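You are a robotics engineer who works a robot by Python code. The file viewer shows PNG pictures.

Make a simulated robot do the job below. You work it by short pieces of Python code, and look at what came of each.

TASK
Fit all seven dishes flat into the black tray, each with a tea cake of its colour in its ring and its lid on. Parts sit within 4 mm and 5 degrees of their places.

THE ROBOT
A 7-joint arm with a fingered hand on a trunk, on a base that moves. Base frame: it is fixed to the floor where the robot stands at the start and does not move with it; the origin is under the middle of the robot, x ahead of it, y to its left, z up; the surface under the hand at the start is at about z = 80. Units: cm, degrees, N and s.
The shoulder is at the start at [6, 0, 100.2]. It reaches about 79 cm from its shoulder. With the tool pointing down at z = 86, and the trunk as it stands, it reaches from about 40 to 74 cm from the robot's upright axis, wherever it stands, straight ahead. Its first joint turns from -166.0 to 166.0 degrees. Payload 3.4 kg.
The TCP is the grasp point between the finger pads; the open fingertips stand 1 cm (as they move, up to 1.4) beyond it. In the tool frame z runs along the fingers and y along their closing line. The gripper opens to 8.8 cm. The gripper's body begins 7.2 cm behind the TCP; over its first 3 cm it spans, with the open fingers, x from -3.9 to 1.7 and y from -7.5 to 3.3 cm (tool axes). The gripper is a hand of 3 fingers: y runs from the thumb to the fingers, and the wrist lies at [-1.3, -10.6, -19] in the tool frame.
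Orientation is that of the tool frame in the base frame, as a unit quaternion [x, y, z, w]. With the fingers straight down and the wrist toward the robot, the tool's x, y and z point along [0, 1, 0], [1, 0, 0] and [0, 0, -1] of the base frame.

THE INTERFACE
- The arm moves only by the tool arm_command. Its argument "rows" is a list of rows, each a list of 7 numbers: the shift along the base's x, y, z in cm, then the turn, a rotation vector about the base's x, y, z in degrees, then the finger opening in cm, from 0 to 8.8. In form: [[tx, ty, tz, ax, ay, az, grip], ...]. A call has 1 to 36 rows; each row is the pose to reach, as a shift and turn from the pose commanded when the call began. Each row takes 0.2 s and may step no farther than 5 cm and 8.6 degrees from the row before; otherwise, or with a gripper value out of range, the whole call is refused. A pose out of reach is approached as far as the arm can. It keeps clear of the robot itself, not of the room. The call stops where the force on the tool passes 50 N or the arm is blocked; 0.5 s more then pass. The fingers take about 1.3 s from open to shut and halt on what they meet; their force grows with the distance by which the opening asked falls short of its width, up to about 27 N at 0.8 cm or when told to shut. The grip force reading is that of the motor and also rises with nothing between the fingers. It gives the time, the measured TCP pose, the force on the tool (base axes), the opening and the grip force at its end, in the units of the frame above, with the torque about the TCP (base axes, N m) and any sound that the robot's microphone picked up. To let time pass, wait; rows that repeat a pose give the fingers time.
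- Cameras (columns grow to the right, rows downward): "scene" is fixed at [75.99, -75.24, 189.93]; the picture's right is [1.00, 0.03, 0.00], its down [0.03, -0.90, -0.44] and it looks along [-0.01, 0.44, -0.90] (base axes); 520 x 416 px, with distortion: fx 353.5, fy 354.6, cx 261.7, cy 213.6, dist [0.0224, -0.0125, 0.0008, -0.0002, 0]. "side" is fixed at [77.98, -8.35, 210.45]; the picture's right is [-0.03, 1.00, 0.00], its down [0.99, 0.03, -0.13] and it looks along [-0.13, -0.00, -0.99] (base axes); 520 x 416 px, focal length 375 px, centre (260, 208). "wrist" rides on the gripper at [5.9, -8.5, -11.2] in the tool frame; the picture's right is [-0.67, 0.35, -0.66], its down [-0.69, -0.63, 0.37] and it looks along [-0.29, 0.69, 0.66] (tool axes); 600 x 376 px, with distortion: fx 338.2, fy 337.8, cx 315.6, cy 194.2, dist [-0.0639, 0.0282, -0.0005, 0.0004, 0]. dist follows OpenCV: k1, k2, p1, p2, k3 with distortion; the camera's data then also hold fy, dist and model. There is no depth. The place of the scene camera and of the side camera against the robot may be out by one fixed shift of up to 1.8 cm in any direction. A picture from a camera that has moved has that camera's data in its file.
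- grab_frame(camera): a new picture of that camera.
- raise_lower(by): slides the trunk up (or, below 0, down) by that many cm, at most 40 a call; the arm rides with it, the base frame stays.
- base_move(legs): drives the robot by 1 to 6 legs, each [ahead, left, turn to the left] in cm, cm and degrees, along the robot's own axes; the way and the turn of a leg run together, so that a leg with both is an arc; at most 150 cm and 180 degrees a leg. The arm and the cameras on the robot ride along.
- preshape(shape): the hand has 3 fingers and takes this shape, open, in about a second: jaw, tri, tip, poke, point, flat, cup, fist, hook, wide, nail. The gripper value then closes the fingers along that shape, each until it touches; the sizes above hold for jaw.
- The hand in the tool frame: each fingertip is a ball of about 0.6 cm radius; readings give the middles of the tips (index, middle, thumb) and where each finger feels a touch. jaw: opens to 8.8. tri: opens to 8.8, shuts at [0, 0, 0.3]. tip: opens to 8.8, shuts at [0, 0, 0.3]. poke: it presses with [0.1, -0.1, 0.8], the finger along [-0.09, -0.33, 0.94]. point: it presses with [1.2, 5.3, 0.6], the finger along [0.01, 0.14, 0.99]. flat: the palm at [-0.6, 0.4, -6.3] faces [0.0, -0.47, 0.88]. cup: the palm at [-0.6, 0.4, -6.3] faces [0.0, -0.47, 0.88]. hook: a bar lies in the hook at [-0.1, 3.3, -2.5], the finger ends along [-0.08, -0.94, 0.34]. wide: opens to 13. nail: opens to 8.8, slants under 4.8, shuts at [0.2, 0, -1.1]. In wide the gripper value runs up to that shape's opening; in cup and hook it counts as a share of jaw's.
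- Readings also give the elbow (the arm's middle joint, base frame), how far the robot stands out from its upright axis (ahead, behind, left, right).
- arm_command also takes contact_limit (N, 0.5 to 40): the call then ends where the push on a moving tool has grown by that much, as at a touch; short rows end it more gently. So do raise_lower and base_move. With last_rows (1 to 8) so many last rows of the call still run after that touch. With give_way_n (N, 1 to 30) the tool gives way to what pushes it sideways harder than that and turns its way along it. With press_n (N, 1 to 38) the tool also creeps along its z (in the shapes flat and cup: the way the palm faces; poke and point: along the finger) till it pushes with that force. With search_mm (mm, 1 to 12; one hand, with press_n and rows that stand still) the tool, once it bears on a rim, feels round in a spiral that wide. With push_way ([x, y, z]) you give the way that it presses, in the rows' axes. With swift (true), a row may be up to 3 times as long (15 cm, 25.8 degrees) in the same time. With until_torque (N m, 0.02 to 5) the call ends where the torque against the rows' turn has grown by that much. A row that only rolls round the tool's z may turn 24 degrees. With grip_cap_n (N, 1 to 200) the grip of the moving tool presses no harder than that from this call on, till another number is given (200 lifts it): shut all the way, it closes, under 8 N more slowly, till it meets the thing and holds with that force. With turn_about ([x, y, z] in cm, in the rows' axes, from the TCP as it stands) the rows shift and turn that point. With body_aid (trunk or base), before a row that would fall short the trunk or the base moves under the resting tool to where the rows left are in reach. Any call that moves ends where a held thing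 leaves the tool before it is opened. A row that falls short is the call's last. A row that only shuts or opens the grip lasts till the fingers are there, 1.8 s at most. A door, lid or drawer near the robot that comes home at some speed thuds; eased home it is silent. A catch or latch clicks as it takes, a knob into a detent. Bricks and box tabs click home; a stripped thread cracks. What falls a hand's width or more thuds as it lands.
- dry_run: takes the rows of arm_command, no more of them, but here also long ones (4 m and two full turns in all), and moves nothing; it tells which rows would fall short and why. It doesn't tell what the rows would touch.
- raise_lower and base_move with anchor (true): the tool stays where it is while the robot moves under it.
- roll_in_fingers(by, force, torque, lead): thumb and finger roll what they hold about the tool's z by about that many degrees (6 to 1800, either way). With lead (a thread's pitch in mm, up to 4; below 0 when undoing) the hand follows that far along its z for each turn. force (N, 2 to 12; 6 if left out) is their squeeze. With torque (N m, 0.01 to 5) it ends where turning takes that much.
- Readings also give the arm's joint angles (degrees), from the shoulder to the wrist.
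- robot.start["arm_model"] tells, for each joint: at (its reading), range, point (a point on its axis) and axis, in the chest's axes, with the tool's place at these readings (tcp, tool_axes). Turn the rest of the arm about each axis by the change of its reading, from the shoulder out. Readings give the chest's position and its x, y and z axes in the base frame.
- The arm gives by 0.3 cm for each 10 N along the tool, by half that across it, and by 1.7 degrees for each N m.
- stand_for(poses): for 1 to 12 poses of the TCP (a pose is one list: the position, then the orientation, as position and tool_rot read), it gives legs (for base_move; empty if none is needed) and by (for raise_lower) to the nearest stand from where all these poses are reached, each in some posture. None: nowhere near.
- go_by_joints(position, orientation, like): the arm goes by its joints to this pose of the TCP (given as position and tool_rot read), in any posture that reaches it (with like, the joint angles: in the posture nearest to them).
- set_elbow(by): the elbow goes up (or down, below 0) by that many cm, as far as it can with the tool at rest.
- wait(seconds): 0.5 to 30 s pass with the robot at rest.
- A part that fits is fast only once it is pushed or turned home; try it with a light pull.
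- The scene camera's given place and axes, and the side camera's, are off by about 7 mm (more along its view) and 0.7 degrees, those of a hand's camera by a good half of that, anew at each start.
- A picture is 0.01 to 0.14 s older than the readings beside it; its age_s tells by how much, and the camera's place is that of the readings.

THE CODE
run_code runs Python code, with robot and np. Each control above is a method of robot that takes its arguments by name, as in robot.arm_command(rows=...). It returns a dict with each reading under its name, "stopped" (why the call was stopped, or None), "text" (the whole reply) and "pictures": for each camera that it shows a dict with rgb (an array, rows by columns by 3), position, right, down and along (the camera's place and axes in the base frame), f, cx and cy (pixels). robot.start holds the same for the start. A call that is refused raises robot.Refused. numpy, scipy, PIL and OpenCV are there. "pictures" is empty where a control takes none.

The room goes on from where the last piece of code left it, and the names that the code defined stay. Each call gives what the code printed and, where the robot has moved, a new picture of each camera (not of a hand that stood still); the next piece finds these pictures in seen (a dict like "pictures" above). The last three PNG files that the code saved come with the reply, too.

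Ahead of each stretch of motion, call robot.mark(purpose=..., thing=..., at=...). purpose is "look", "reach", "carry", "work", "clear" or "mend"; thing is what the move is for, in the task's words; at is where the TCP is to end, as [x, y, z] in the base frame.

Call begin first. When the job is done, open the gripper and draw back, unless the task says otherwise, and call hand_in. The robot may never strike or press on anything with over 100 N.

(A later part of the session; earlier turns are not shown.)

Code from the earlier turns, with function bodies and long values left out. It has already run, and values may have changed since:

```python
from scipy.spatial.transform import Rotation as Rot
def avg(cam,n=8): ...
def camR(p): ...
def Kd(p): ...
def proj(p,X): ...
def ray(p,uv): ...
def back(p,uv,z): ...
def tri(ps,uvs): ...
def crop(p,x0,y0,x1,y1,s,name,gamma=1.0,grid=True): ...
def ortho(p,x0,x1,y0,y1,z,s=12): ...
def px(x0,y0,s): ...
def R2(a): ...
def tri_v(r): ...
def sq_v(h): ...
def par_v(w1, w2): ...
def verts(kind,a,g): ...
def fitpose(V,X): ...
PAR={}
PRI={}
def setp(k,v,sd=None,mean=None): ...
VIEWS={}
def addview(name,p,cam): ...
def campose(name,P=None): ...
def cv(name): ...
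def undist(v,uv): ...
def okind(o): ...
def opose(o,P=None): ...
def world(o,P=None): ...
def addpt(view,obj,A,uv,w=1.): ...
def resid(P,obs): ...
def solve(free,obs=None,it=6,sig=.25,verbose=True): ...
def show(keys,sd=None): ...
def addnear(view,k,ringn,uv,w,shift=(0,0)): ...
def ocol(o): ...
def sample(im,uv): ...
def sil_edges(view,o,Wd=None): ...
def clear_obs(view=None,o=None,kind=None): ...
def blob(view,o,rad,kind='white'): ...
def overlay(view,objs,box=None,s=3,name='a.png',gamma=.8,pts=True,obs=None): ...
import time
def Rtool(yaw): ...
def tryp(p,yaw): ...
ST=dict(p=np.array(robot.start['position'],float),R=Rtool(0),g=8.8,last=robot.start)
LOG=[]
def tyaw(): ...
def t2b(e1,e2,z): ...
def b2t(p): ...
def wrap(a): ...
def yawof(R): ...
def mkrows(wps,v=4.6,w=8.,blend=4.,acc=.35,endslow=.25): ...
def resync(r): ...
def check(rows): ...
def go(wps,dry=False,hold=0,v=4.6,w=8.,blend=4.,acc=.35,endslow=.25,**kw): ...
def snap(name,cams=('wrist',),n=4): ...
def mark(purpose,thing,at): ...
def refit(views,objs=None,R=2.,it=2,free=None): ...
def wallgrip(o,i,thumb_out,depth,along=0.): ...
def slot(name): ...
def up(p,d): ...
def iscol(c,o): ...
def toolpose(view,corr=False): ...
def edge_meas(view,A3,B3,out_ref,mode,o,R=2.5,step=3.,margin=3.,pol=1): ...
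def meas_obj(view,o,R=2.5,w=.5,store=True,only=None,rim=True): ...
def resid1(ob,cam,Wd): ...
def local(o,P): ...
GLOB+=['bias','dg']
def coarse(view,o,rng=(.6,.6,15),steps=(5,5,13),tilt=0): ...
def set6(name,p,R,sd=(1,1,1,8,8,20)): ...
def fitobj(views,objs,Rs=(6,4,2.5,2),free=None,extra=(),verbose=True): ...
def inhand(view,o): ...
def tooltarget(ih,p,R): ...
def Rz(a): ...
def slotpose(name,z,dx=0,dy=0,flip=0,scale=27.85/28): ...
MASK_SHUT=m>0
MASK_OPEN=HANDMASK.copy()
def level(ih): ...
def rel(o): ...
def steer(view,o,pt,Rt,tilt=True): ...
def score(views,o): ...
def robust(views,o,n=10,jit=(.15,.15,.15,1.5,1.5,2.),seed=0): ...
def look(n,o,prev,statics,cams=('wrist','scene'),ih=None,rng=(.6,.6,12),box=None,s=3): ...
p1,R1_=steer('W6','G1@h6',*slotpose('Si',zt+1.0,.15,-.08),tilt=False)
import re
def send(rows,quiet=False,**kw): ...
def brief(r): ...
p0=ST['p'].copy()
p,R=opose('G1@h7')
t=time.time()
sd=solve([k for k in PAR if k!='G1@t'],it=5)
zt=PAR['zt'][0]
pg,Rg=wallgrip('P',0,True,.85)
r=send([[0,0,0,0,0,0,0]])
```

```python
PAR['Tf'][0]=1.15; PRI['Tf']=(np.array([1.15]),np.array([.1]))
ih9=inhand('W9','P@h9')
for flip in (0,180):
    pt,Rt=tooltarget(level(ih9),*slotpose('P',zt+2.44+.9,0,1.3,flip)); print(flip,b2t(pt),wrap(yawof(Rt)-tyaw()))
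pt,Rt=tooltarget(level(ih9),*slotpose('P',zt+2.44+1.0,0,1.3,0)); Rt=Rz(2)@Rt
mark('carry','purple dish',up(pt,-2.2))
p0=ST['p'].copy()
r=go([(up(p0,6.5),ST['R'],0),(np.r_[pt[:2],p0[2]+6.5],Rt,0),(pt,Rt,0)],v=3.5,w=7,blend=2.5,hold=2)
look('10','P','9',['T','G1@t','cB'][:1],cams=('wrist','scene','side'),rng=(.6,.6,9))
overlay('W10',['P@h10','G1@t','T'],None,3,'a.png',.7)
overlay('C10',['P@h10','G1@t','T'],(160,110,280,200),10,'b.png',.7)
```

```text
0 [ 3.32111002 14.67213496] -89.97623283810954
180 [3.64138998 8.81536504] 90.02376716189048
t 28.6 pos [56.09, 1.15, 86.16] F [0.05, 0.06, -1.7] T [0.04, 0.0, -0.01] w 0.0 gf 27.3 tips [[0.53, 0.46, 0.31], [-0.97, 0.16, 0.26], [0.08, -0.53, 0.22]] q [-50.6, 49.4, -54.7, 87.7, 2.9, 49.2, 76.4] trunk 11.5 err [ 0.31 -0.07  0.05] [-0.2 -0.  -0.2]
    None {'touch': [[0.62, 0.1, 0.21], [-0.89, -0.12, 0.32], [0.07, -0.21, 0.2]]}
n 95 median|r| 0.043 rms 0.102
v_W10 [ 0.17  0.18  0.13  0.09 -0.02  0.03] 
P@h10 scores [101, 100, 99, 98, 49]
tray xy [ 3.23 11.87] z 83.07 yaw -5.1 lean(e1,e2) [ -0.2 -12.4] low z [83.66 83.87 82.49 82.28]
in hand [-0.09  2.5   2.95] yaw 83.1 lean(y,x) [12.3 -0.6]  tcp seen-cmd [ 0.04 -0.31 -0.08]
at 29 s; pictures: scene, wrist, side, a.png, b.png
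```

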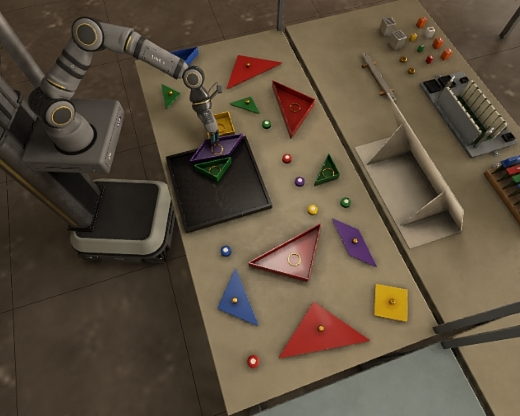

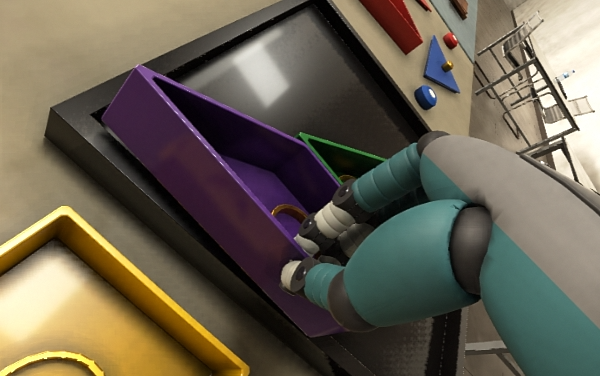

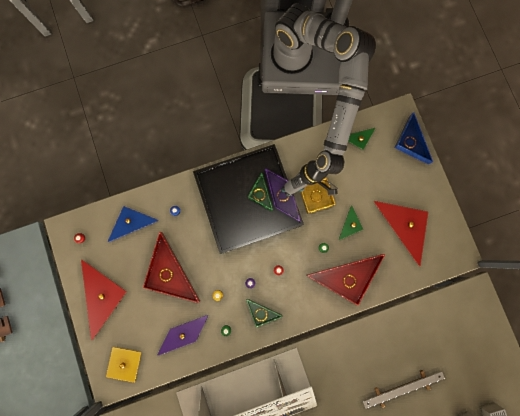

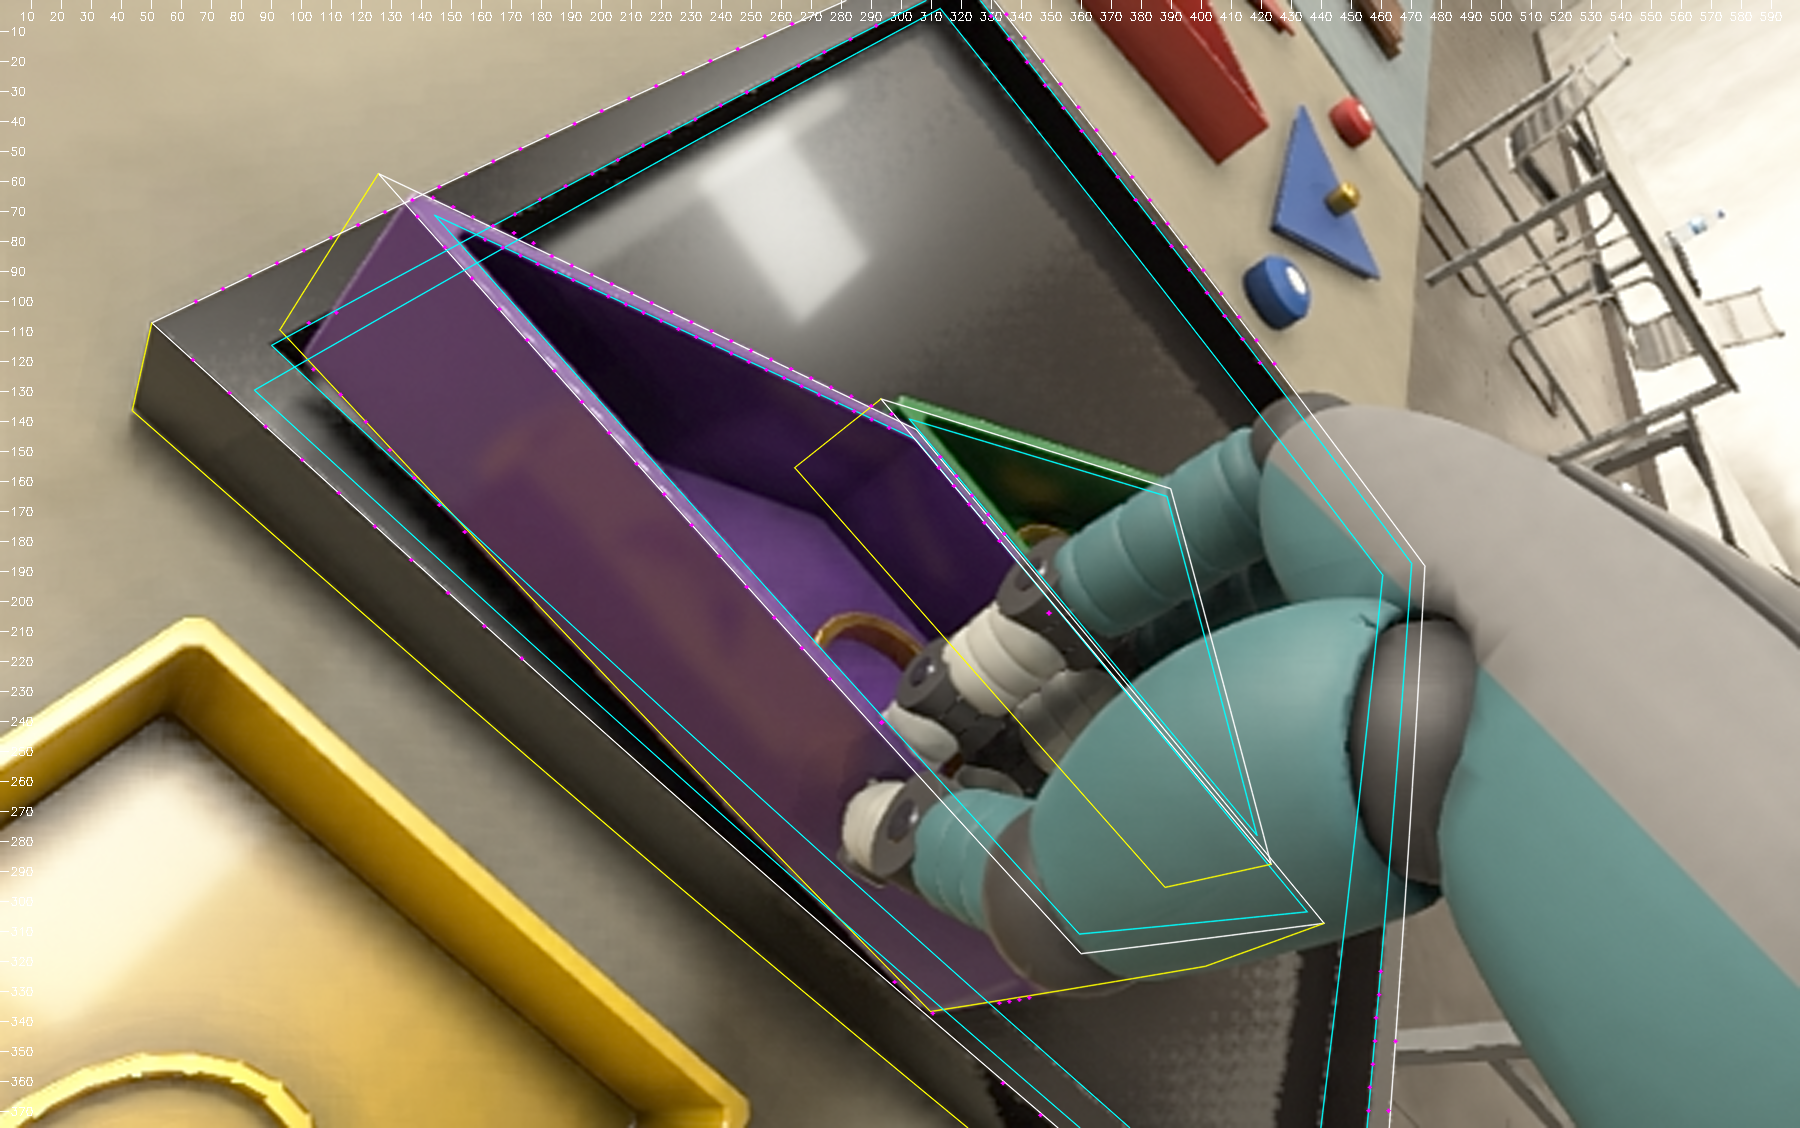

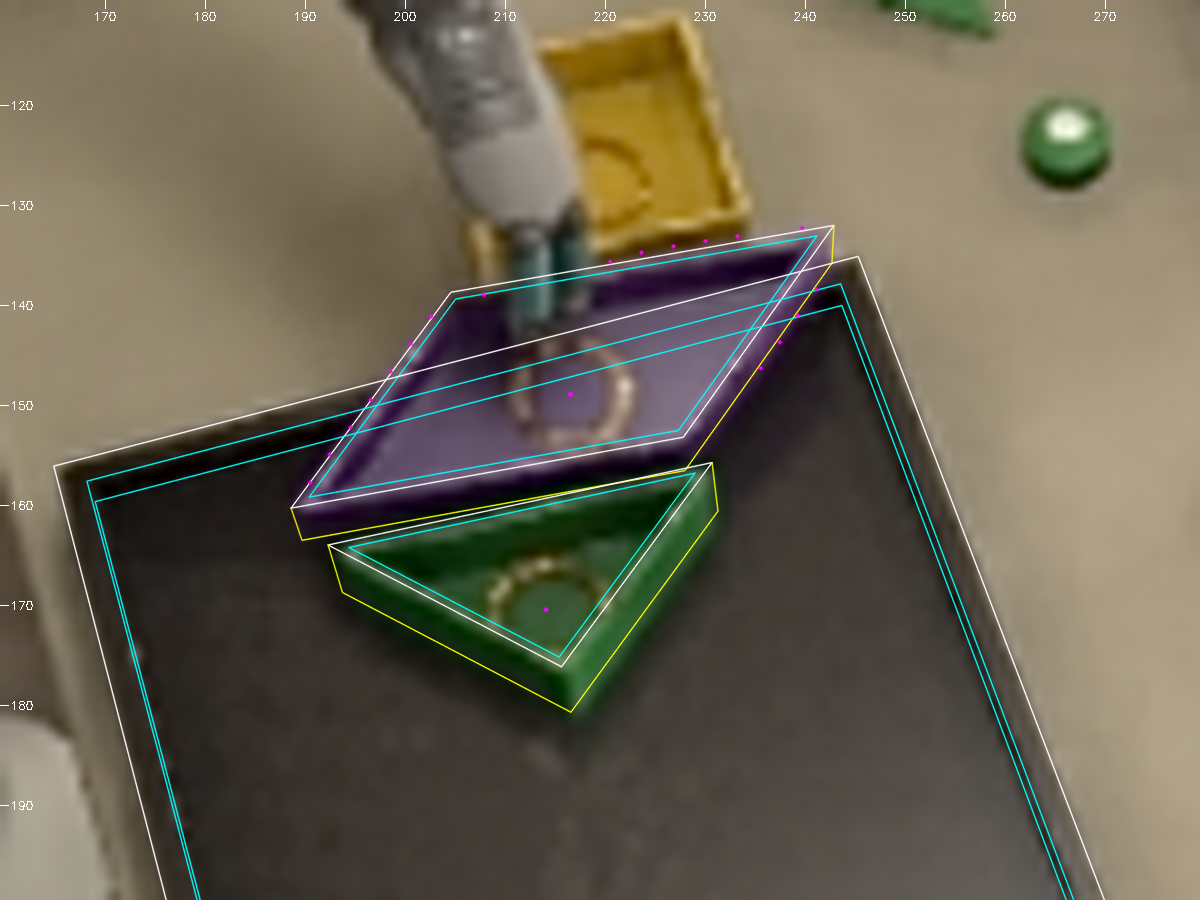

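```python
lib8=r'''
def resid1(ob,cam,Wd):
    pos,R=cam; v=VIEWS[ob['view']]; f=v['f']
    if ob['kind']=='fix':
        c=R@(ob['A']-pos); return (c[:2]/c[2]-ob['n'][0])*f*ob['w']
    A=R@(Wd[ob['A'][0]][ob['A'][1]]-pos)
    if ob['kind']=='pt': return (A[:2]/A[2]-ob['n'][0])*f*ob['w']
    B=R@(Wd[ob['B'][0]][ob['B'][1]]-pos)
    l=np.array([A[1]*B[2]-A[2]*B[1],A[2]*B[0]-A[0]*B[2],A[0]*B[1]-A[1]*B[0]]); l/=np.hypot(l[0],l[1])
    b=0; ci=dict(side=0,scene=1,wrist=2)[v['cam']]
    if ob.get('mode')=='col':
        b=PAR['bias'][ci]
        if ci<2 and '@' in ob['obj']: b=PAR['biasT'][ci]
    return ((ob['n']@l[:2]+l[2])*f-b)*ob['w']
def local(o,P):
    t,k=okind(o); a=P['a'][0]
    def ring(V,z): return np.c_[V,np.full(len(V),z)]
    if t=='dish':
        g=P['g'][0]+P['dg']['LMSQP'.index(k)]; H=P['H'][0]; Vi=verts(k,a,g+P['tw'][0]); V=verts(k,a,g)
        return dict(top=ring(V,H),bot=ring(V,0),itop=ring(Vi,H),ibot=ring(Vi,P['tf'][0]),c=np.array([[0,0,P['hring'][0]]]))
    if t=='lid':
        g=P['gl'][0]+P['dg']['LMSQP'.index(k)]; V=verts(k,a,g)
        return dict(top=ring(V,P['hl'][0]),bot=ring(V,P['hl'][0]-P['tl'][0]),c=np.array([[0,0,P['hknob'][0]]]))
    if t=='T':
        return dict(top=ring(sq_v(P['To'][0]),P['Th'][0]),bot=ring(sq_v(P['To'][0]),0),itop=ring(sq_v(P['Ti'][0]),P['Th'][0]),ibot=ring(sq_v(P['Ti'][0]),P['Tf'][0]))
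    if t=='cake': return dict(c=np.array([[0,0,P['hc'][0]]]))
'''
exec(lib8); setp('biasT',[.5,.4],.4); setp('tf',.3,.1); GLOB+=['biasT','tf']
for vs in (['S8','C8'],['S10','C10','W10']):
    fitobj(vs,['G1@t'],(5,3,2,2),free=['G1@t','biasT']); print(*rel('G1@t'),PAR['biasT'])
overlay('W10',['P@h10','G1@t'],(200,90,420,260),7,'b.png',.7)
overlay('W8',['P'],(60,100,420,340),4,'c.png',.7)
p1,R1_=steer('W10','P@h10',*slotpose('P',zt+2.44+.45,0.1,.25))
print(p1-ST['p'],np.degrees(Rot.from_matrix(R1_@ST['R'].T).as_rotvec()))
```

```text
n 46 median|r| 0.041 rms 0.095
n 46 median|r| 0.041 rms 0.094
tray xy [0.14 4.17] z 81.43 yaw -93.3 lean(e1,e2) [0. 0.] low z [81.43 81.43 81.43] [0.60273986 0.393908  ]
n 84 median|r| 0.157 rms 0.197
n 84 median|r| 0.157 rms 0.197
tray xy [0.36 4.21] z 81.43 yaw -93.6 lean(e1,e2) [0. 0.] low z [81.43 81.43 81.43] [0.84253123 0.40742852]
[ 0.3009559  -0.52932247 -0.51460865] [-11.55590097  -4.81994284   5.05419736]
at 29 s; pictures: b.png, c.png
```

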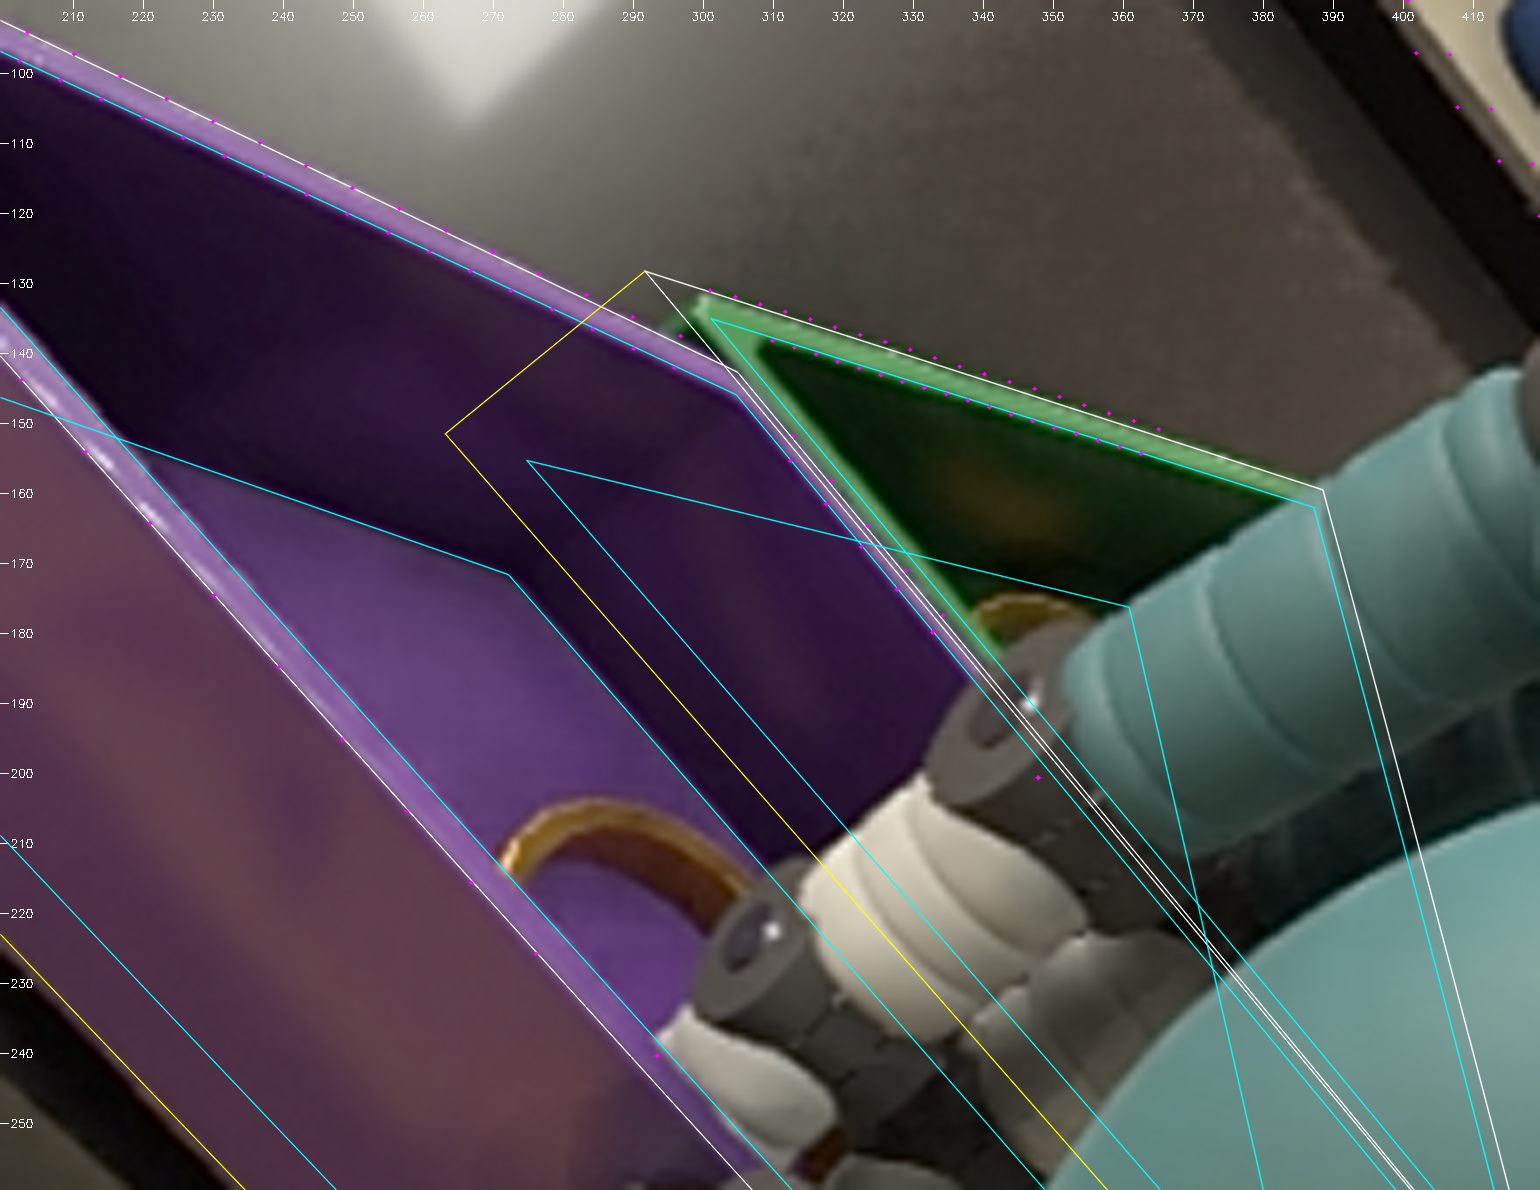

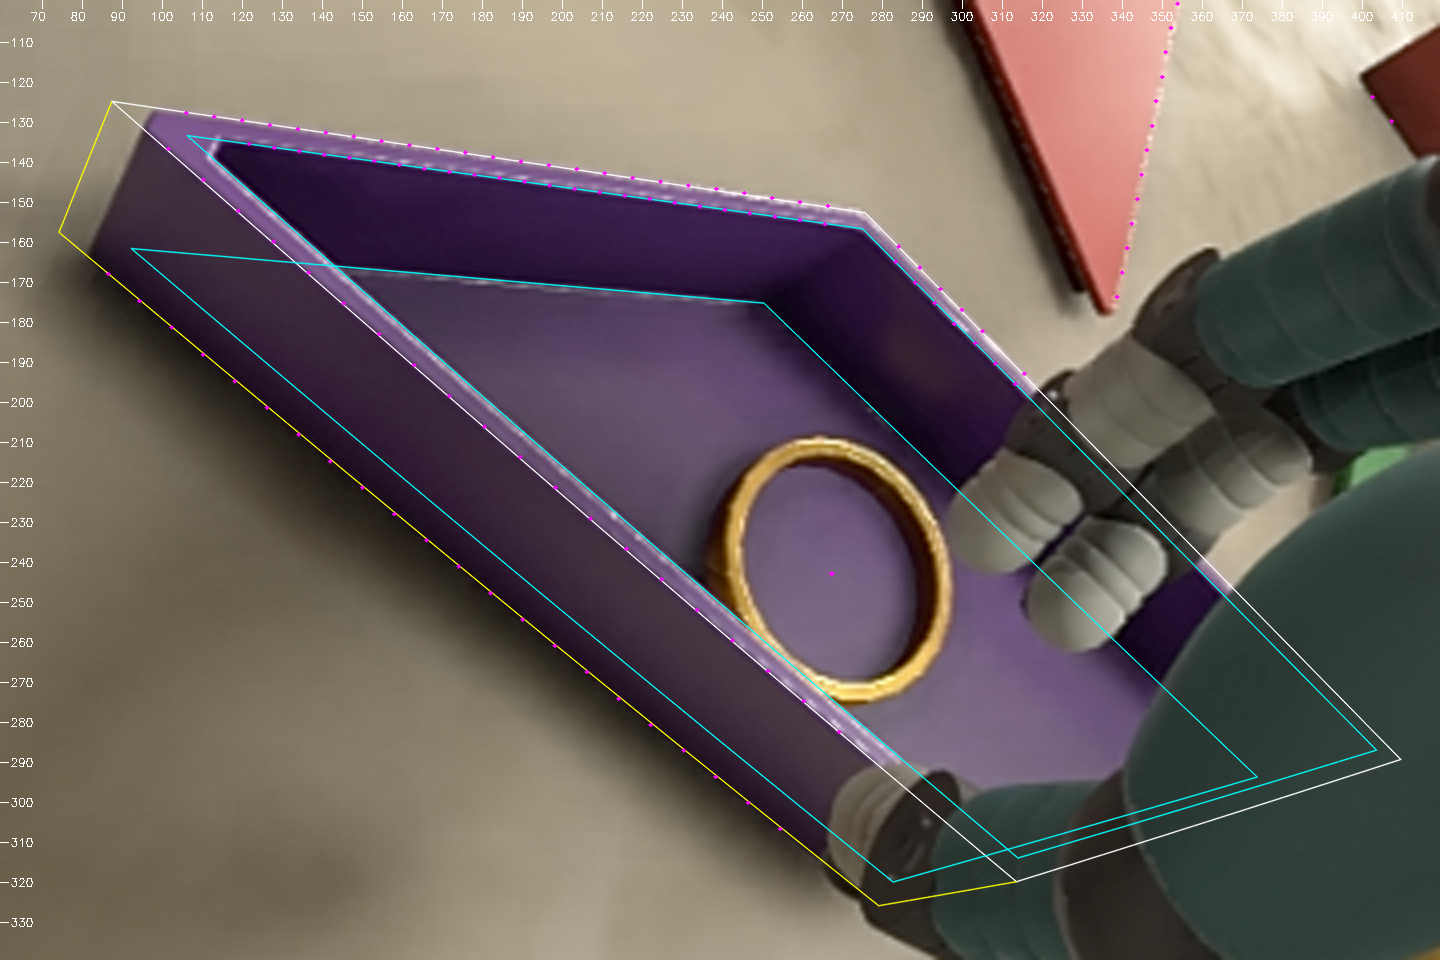

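```python
r=go([(p1,R1_,0)],v=1.5,w=4,hold=2)
look('11','P','10',['T'],cams=('wrist','scene','side'),rng=(.45,.45,6))
fitobj(['S11','C11','W11'],['G1@t'],(5,3,2,2)); print(*rel('G1@t'))
overlay('W11',['P@h11','G1@t','T'],None,3,'a.png',.7)
overlay('S11',['P@h11','G1@t','T'],(230,140,320,240),10,'b.png',.7)
print(slot('P'))
```

```text
t 30.3 pos [56.28, 0.53, 85.4] F [-0.23, -0.26, -0.44] T [0.02, 0.01, 0.01] w 0.0 gf 27.2 tips [[0.53, 0.46, 0.31], [-0.91, 0.21, 0.32], [0.08, -0.53, 0.22]] q [-59.7, 55.9, -60.8, 93.1, -3.7, 41.4, 82.9] trunk 11.5 err [ 0.2  -0.16 -0.19] [-0.2  0.  -0.2]
    None {'touch': [[0.58, 0.07, 0.26], [-0.96, -0.08, 0.26], [0.05, -0.3, 0.27]]}
n 96 median|r| 0.065 rms 0.165
v_W11 [ 0.2  -0.04  0.06  0.01 -0.04  0.12] 
P@h11 scores [115, 114, 114, 114, 114]
tray xy [ 3.58 10.76] z 83.15 yaw -0.3 lean(e1,e2) [-0.1 -0.4] low z [83.19 83.17 83.12 83.14]
in hand [-0.1   2.37  2.91] yaw 82.7 lean(y,x) [12.7 -1. ]  tcp seen-cmd [ 0.09 -0.36 -0.11]
n 46 median|r| 0.107 rms 0.235
n 46 median|r| 0.111 rms 0.185
tray xy [0.15 4.14] z 81.43 yaw -92.7 lean(e1,e2) [0. 0.] low z [81.43 81.43 81.43]
(3.5, 10.5, 0)
at 30 s; pictures: scene, wrist, side, a.png, b.png
```

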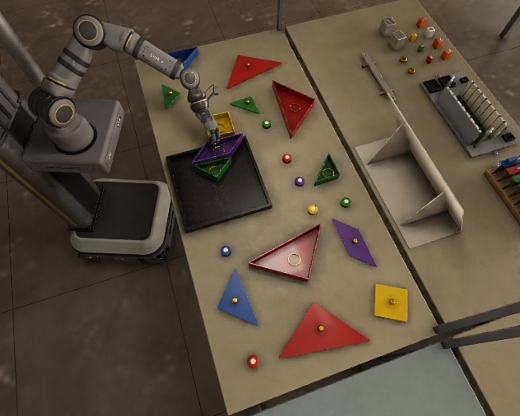

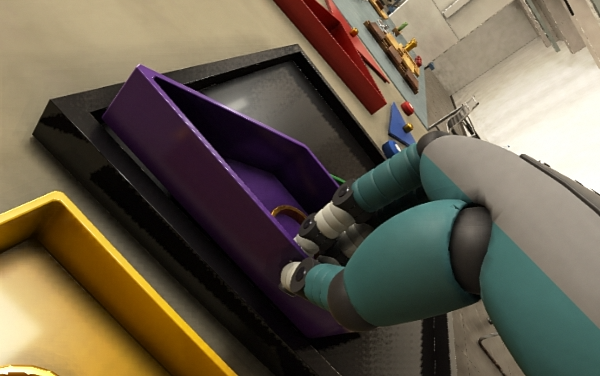

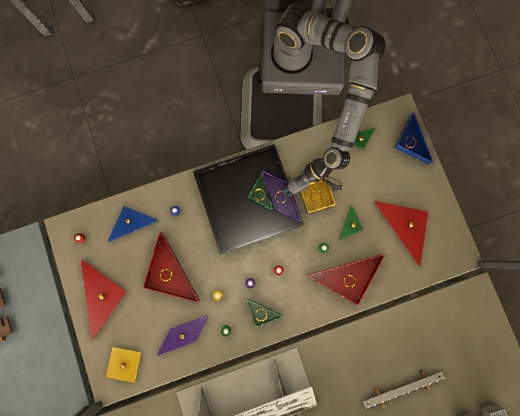

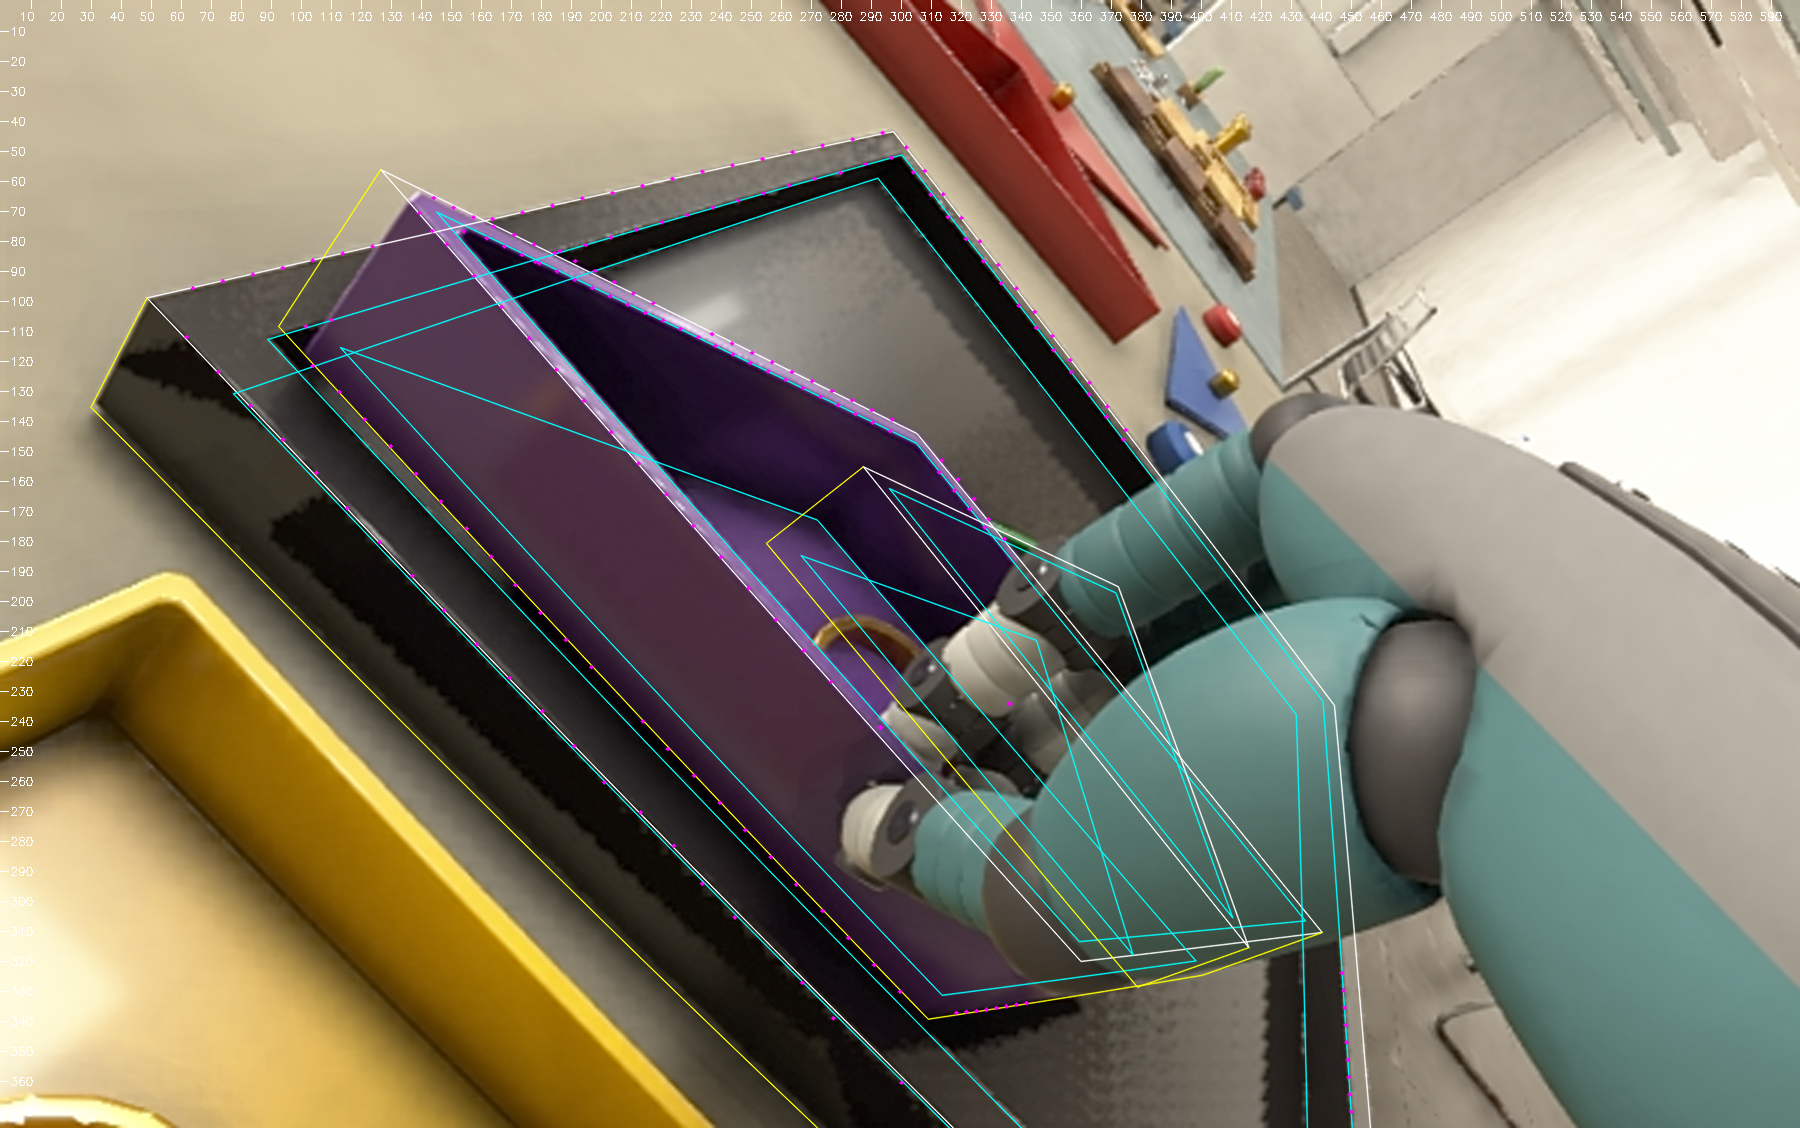

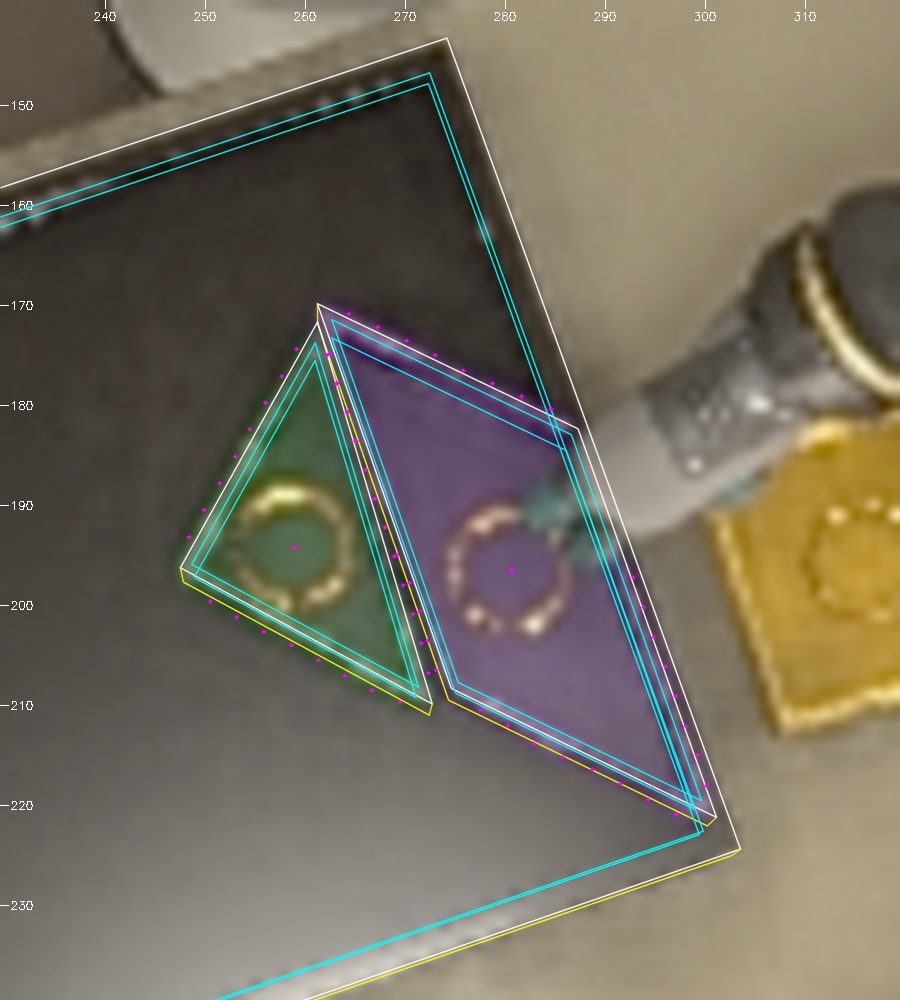

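```python
p1,R1_=steer('W11','P@h11',*slotpose('P',zt+1.15,0.1,-.03),tilt=False)
print(p1-ST['p'])
r=go([(np.r_[p1[:2],ST['p'][2]-.1],R1_,0,.1),(up(p1,-.35),R1_,0)],v=.45,w=2,contact_limit=4)
look('12','P','11',['T'],cams=('wrist','scene','side'),rng=(.3,.3,4))
fitobj(['S12','C12'],['G1@t'],(2.5,2,2)); print(*rel('G1@t'))
overlay('W12',['P@h12','G1@t','T'],None,3,'a.png',.7)
```

```text
[ 0.11371606 -0.32911235 -1.72232543]
t 32.5 pos [56.34, 0.2, 83.91] F [0.1, 0.3, 0.9] T [0.01, 0.04, 0.0] w 0.0 gf 27.5 tips [[0.53, 0.46, 0.31], [-0.91, 0.21, 0.32], [0.08, -0.53, 0.22]] q [-58.8, 57.7, -59.7, 93.5, -3.2, 39.1, 83.5] trunk 11.5 err [ 0.14 -0.16  0.29] [-0.   0.1  0.2]
    stopped in row 8: the force on the tool changed by as much as was asked; the commanded pose now lies on the row's line, as far along as the tool got {'touch': [[0.56, 0.08, 0.23], [-0.81, -0.16, 0.34], [0.01, -0.29, 0.16]]}
n 101 median|r| 0.043 rms 0.17
v_W12 [ 0.18  0.04  0.06  0.02 -0.06 -0.03] 
P@h12 scores [91, 91, 91, 91, 45]
tray xy [ 3.52 10.49] z 81.52 yaw -0.0 lean(e1,e2) [-0.4 -0.1] low z [81.61 81.51 81.44 81.54]
in hand [-0.15  2.42  2.91] yaw 82.5 lean(y,x) [12.5 -1.1]  tcp seen-cmd [ 0.01 -0.25  0.22]
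n 47 median|r| 0.165 rms 0.217
n 48 median|r| 0.163 rms 0.214
tray xy [0.16 3.94] z 81.43 yaw -91.2 lean(e1,e2) [0. 0.] low z [81.43 81.43 81.43]
at 32 s; pictures: scene, wrist, side, a.png
```

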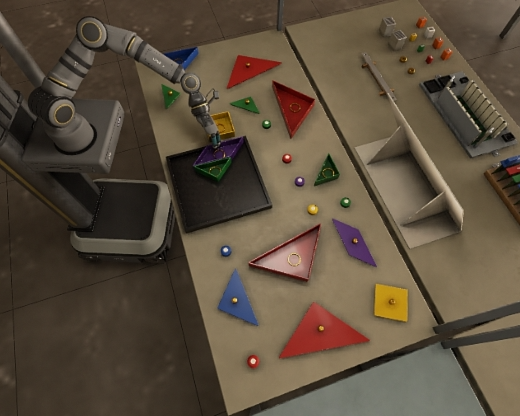

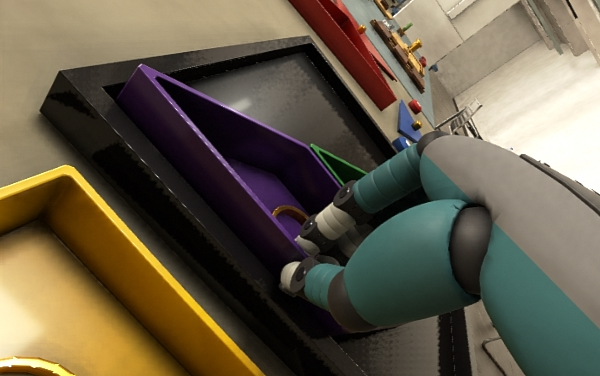

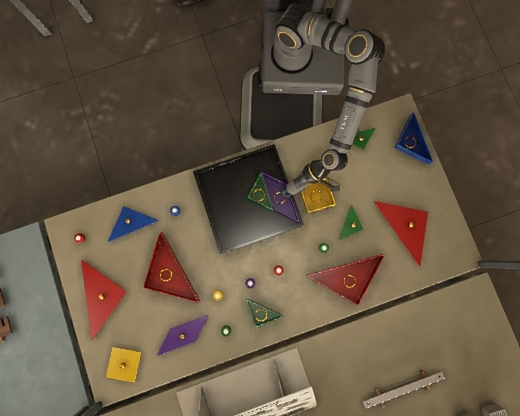

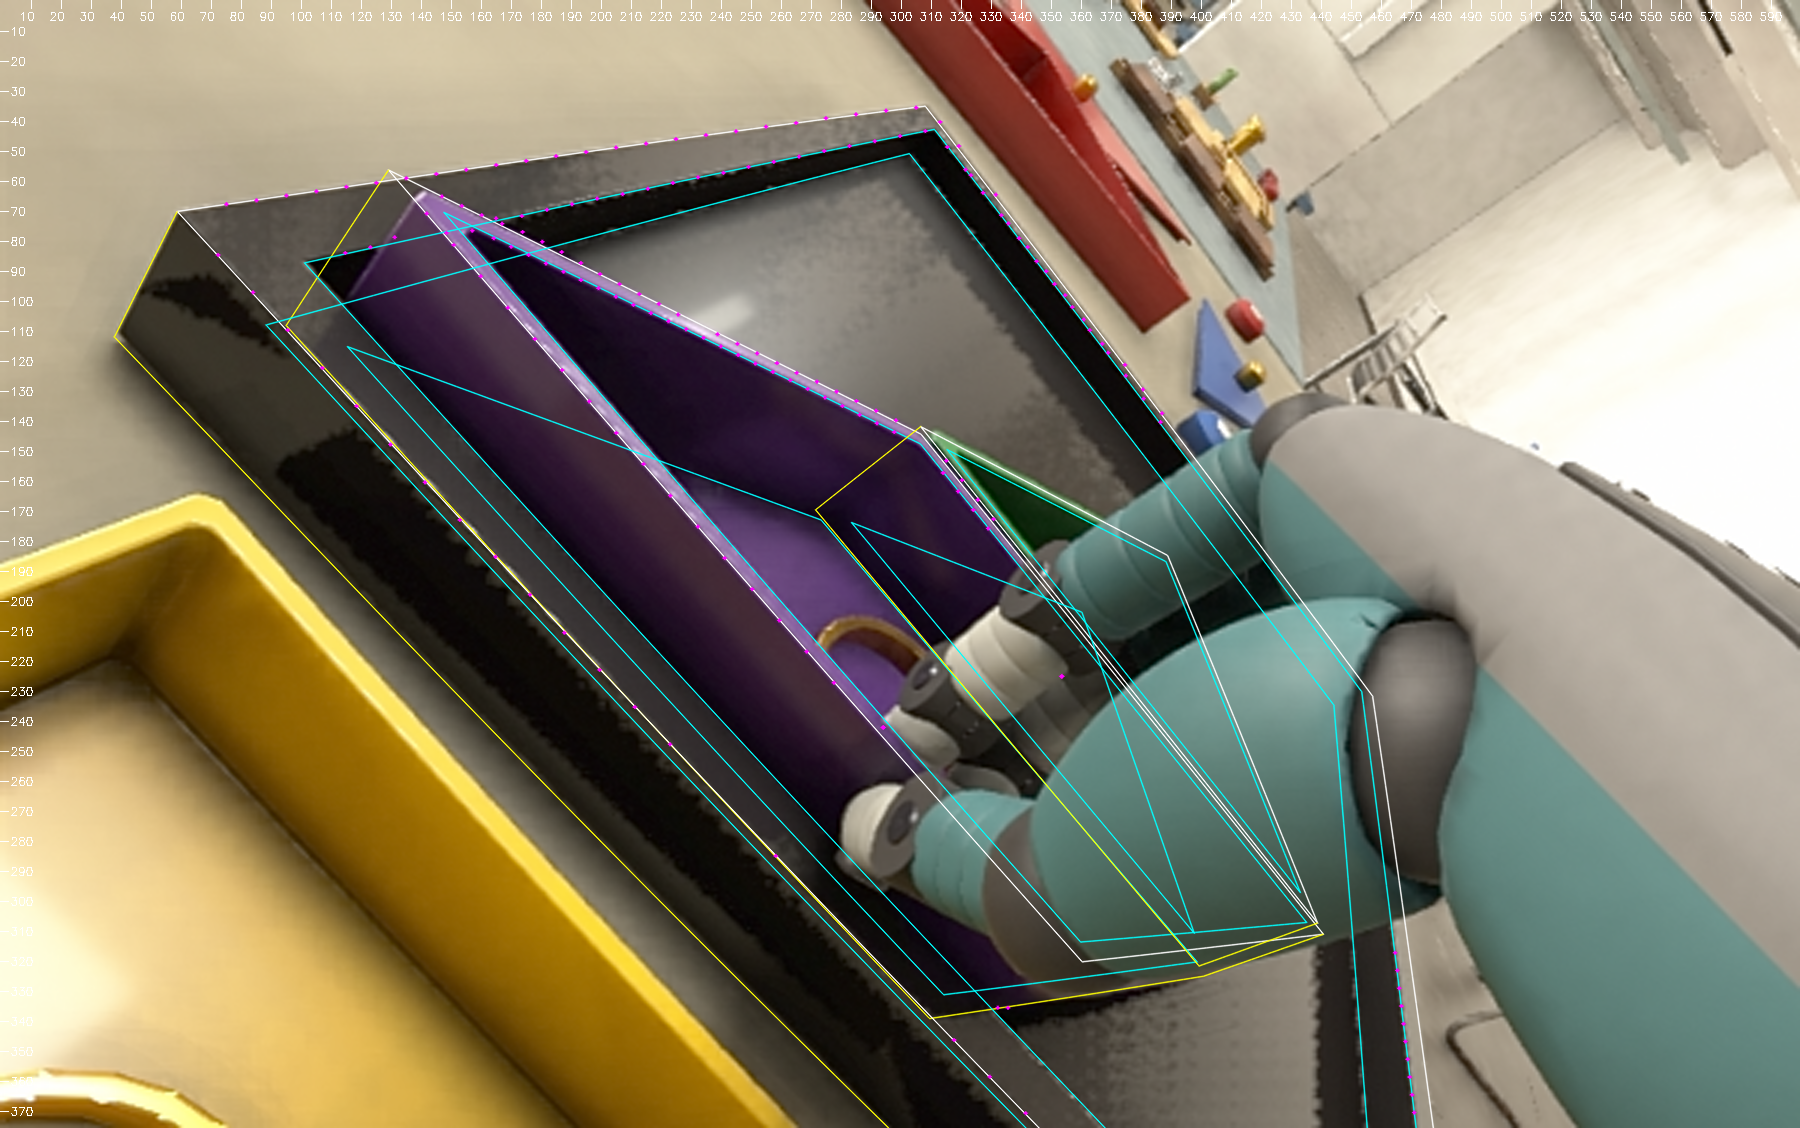

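```python
import inspect
def send(rows,quiet=False,**kw):
    r=robot.arm_command(rows=rows,**kw); e=np.array(rows[-1],float); g=e[6]
    if r['stopped'] and re.search(r'row (\d+)',r['stopped']) and "row's line" in r['stopped'] and 'last_rows' not in kw:
        k=int(re.search(r'row (\d+)',r['stopped']).group(1)); b=np.array(rows[k-1],float); a=np.array(rows[k-2],float) if k>1 else np.r_[np.zeros(6),ST['g']]
        d=b[:3]-a[:3]; t=(np.array(r['position'])-ST['p']-a[:3])@d/max(d@d,1e-9); e=a+(b-a)*np.clip(t,0,1); e[:3]=a[:3]+d*t; g=b[6]
        ST['p']=ST['p']+e[:3]; ST['R']=Rot.from_rotvec(np.radians(e[3:6])).as_matrix()@ST['R']
    elif r['stopped'] or 'press_n' in kw or 'give_way_n' in kw: resync(r)
    else:
        ST['p']=ST['p']+e[:3]; ST['R']=Rot.from_rotvec(np.radians(e[3:6])).as_matrix()@ST['R']
    ST['g']=g; ST['last']=r; LOG.append({k:v for k,v in r.items() if k!='pictures'})
    if not quiet: brief(r)
    return r
ST['p'][2]=83.9
PAR['Tf'][0]=1.22; PRI['Tf']=(np.array([1.22]),np.array([.07]))
def tilt(R,pitch): return R@Rot.from_euler('x',-pitch,degrees=True).as_matrix()
print(tilt(Rtool(0),16)[:,1])
for i in range(3):
    p,R=wallgrip('B',i,True,.9); print(i,b2t(p).round(1),round(wrap(yawof(R)-tyaw()),1))
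def placed(o,h):
    p,R=opose(h); setp(o+'@t',[p[0],p[1],PAR[h][5]])
placed('P','P@h12')
pg,Rg=wallgrip('B',2,True,.9); Rg=tilt(Rg,15); print(Rg[:,1])
p0=ST['p'].copy()
wps=[(up(p0,5.5),ST['R'],1.8),(np.r_[pg[:2],p0[2]+6],Rg,2.6),(up(pg,3.5),Rg,2.6)]
rows=go(wps,blend=3,dry=True)
```

```text
[0.9612617  0.         0.27563736]
0 [ 3.  58.4] 133.6
1 [ 0.  64.7] -91.4
2 [-3.3 58.5] 43.6
[0.41071237 0.87425857 0.25881905]
20 every row is in reach
at 32 s; pictures: scene, wrist, side
```

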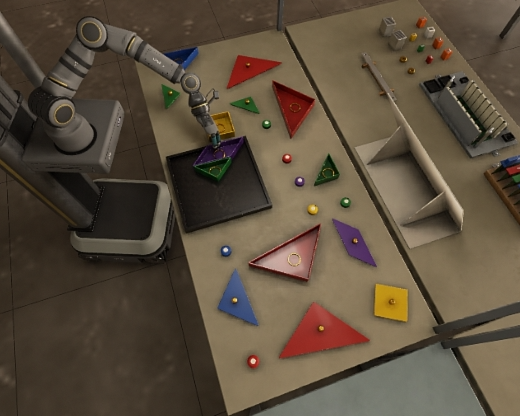

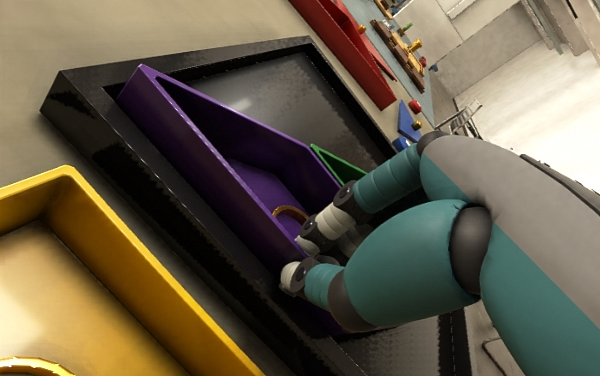

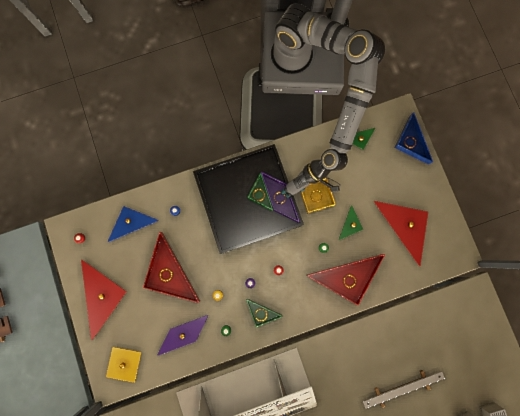

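```python
mark('clear','purple dish',up(ST['p'],5))
r=send([[0,0,0,0,0,0,1.8]])
mark('reach','blue dish',pg)
r=go(wps,blend=3,hold=1)
def snapw(n,cams=('wrist','side','scene')):
    snap(n,cams,6); PRI['v_W'+n]=(np.zeros(6),np.array([.12]*3+[.1]*3))
snapw('13'); HANDMASK=MASK_OPEN
fitobj(['S13','C13'],['G1@t','P@t'],(2.5,2,2)); print(*rel('G1@t'));print(*rel('P@t'))
print(*rel('B'))
fitobj(['W13'],['B'],(7,4,2.5,2),free=['v_W13']); show(['v_W13'])
overlay('W13',['B','lR1'],None,3,'a.png',.7)
overlay('S13',['G1@t','P@t','T'],(185,135,310,260),9,'b.png',.7)
```

```text
t 34.1 pos [56.33, 0.19, 83.9] F [0.12, 0.09, 0.58] T [0.03, 0.0, -0.02] w 1.74 gf 0.1 tips [[0.54, 1.55, 0.25], [-0.95, 1.41, 0.27], [-0.01, -1.58, 0.32]] q [-58.8, 57.8, -59.7, 93.5, -3.2, 39.1, 83.6] trunk 11.5 err [ 0.13 -0.17  0.  ] [-0.   0.1  0.2]
    None {'touch': [None, None, [0.01, -1.72, 0.92]]}
t 38.5 pos [34.03, 39.74, 86.21] F [0.6, 0.3, -0.3] T [0.0, 0.01, 0.01] w 2.62 gf 0.1 tips [[0.53, 1.73, 0.27], [-0.94, 1.9, 0.34], [0.0, -1.87, 0.22]] q [-91.4, 26.9, -47.5, 121.6, -58.7, -30.2, 60.3] trunk 11.5 err [ 0.28  0.01 -0.03] [-0.2 -0.1 -0. ]
n 109 median|r| 0.193 rms 0.288
n 109 median|r| 0.182 rms 0.282
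tray xy [0.17 3.92] z 81.5 yaw -91.3 lean(e1,e2) [0. 0.] low z [81.5 81.5 81.5]
tray xy [ 3.55 10.51] z 81.5 yaw -0.0 lean(e1,e2) [0. 0.] low z [81.5 81.5 81.5 81.5]
tray xy [-0.08 60.84] z 80.28 yaw -91.4 lean(e1,e2) [0. 0.] low z [80.28 80.28 80.28]
n 46 median|r| 0.035 rms 0.043
v_W13 [-0.   -0.26 -0.03 -0.09 -0.01  0.  ]
at 39 s; pictures: scene, wrist, side, a.png, b.png
```

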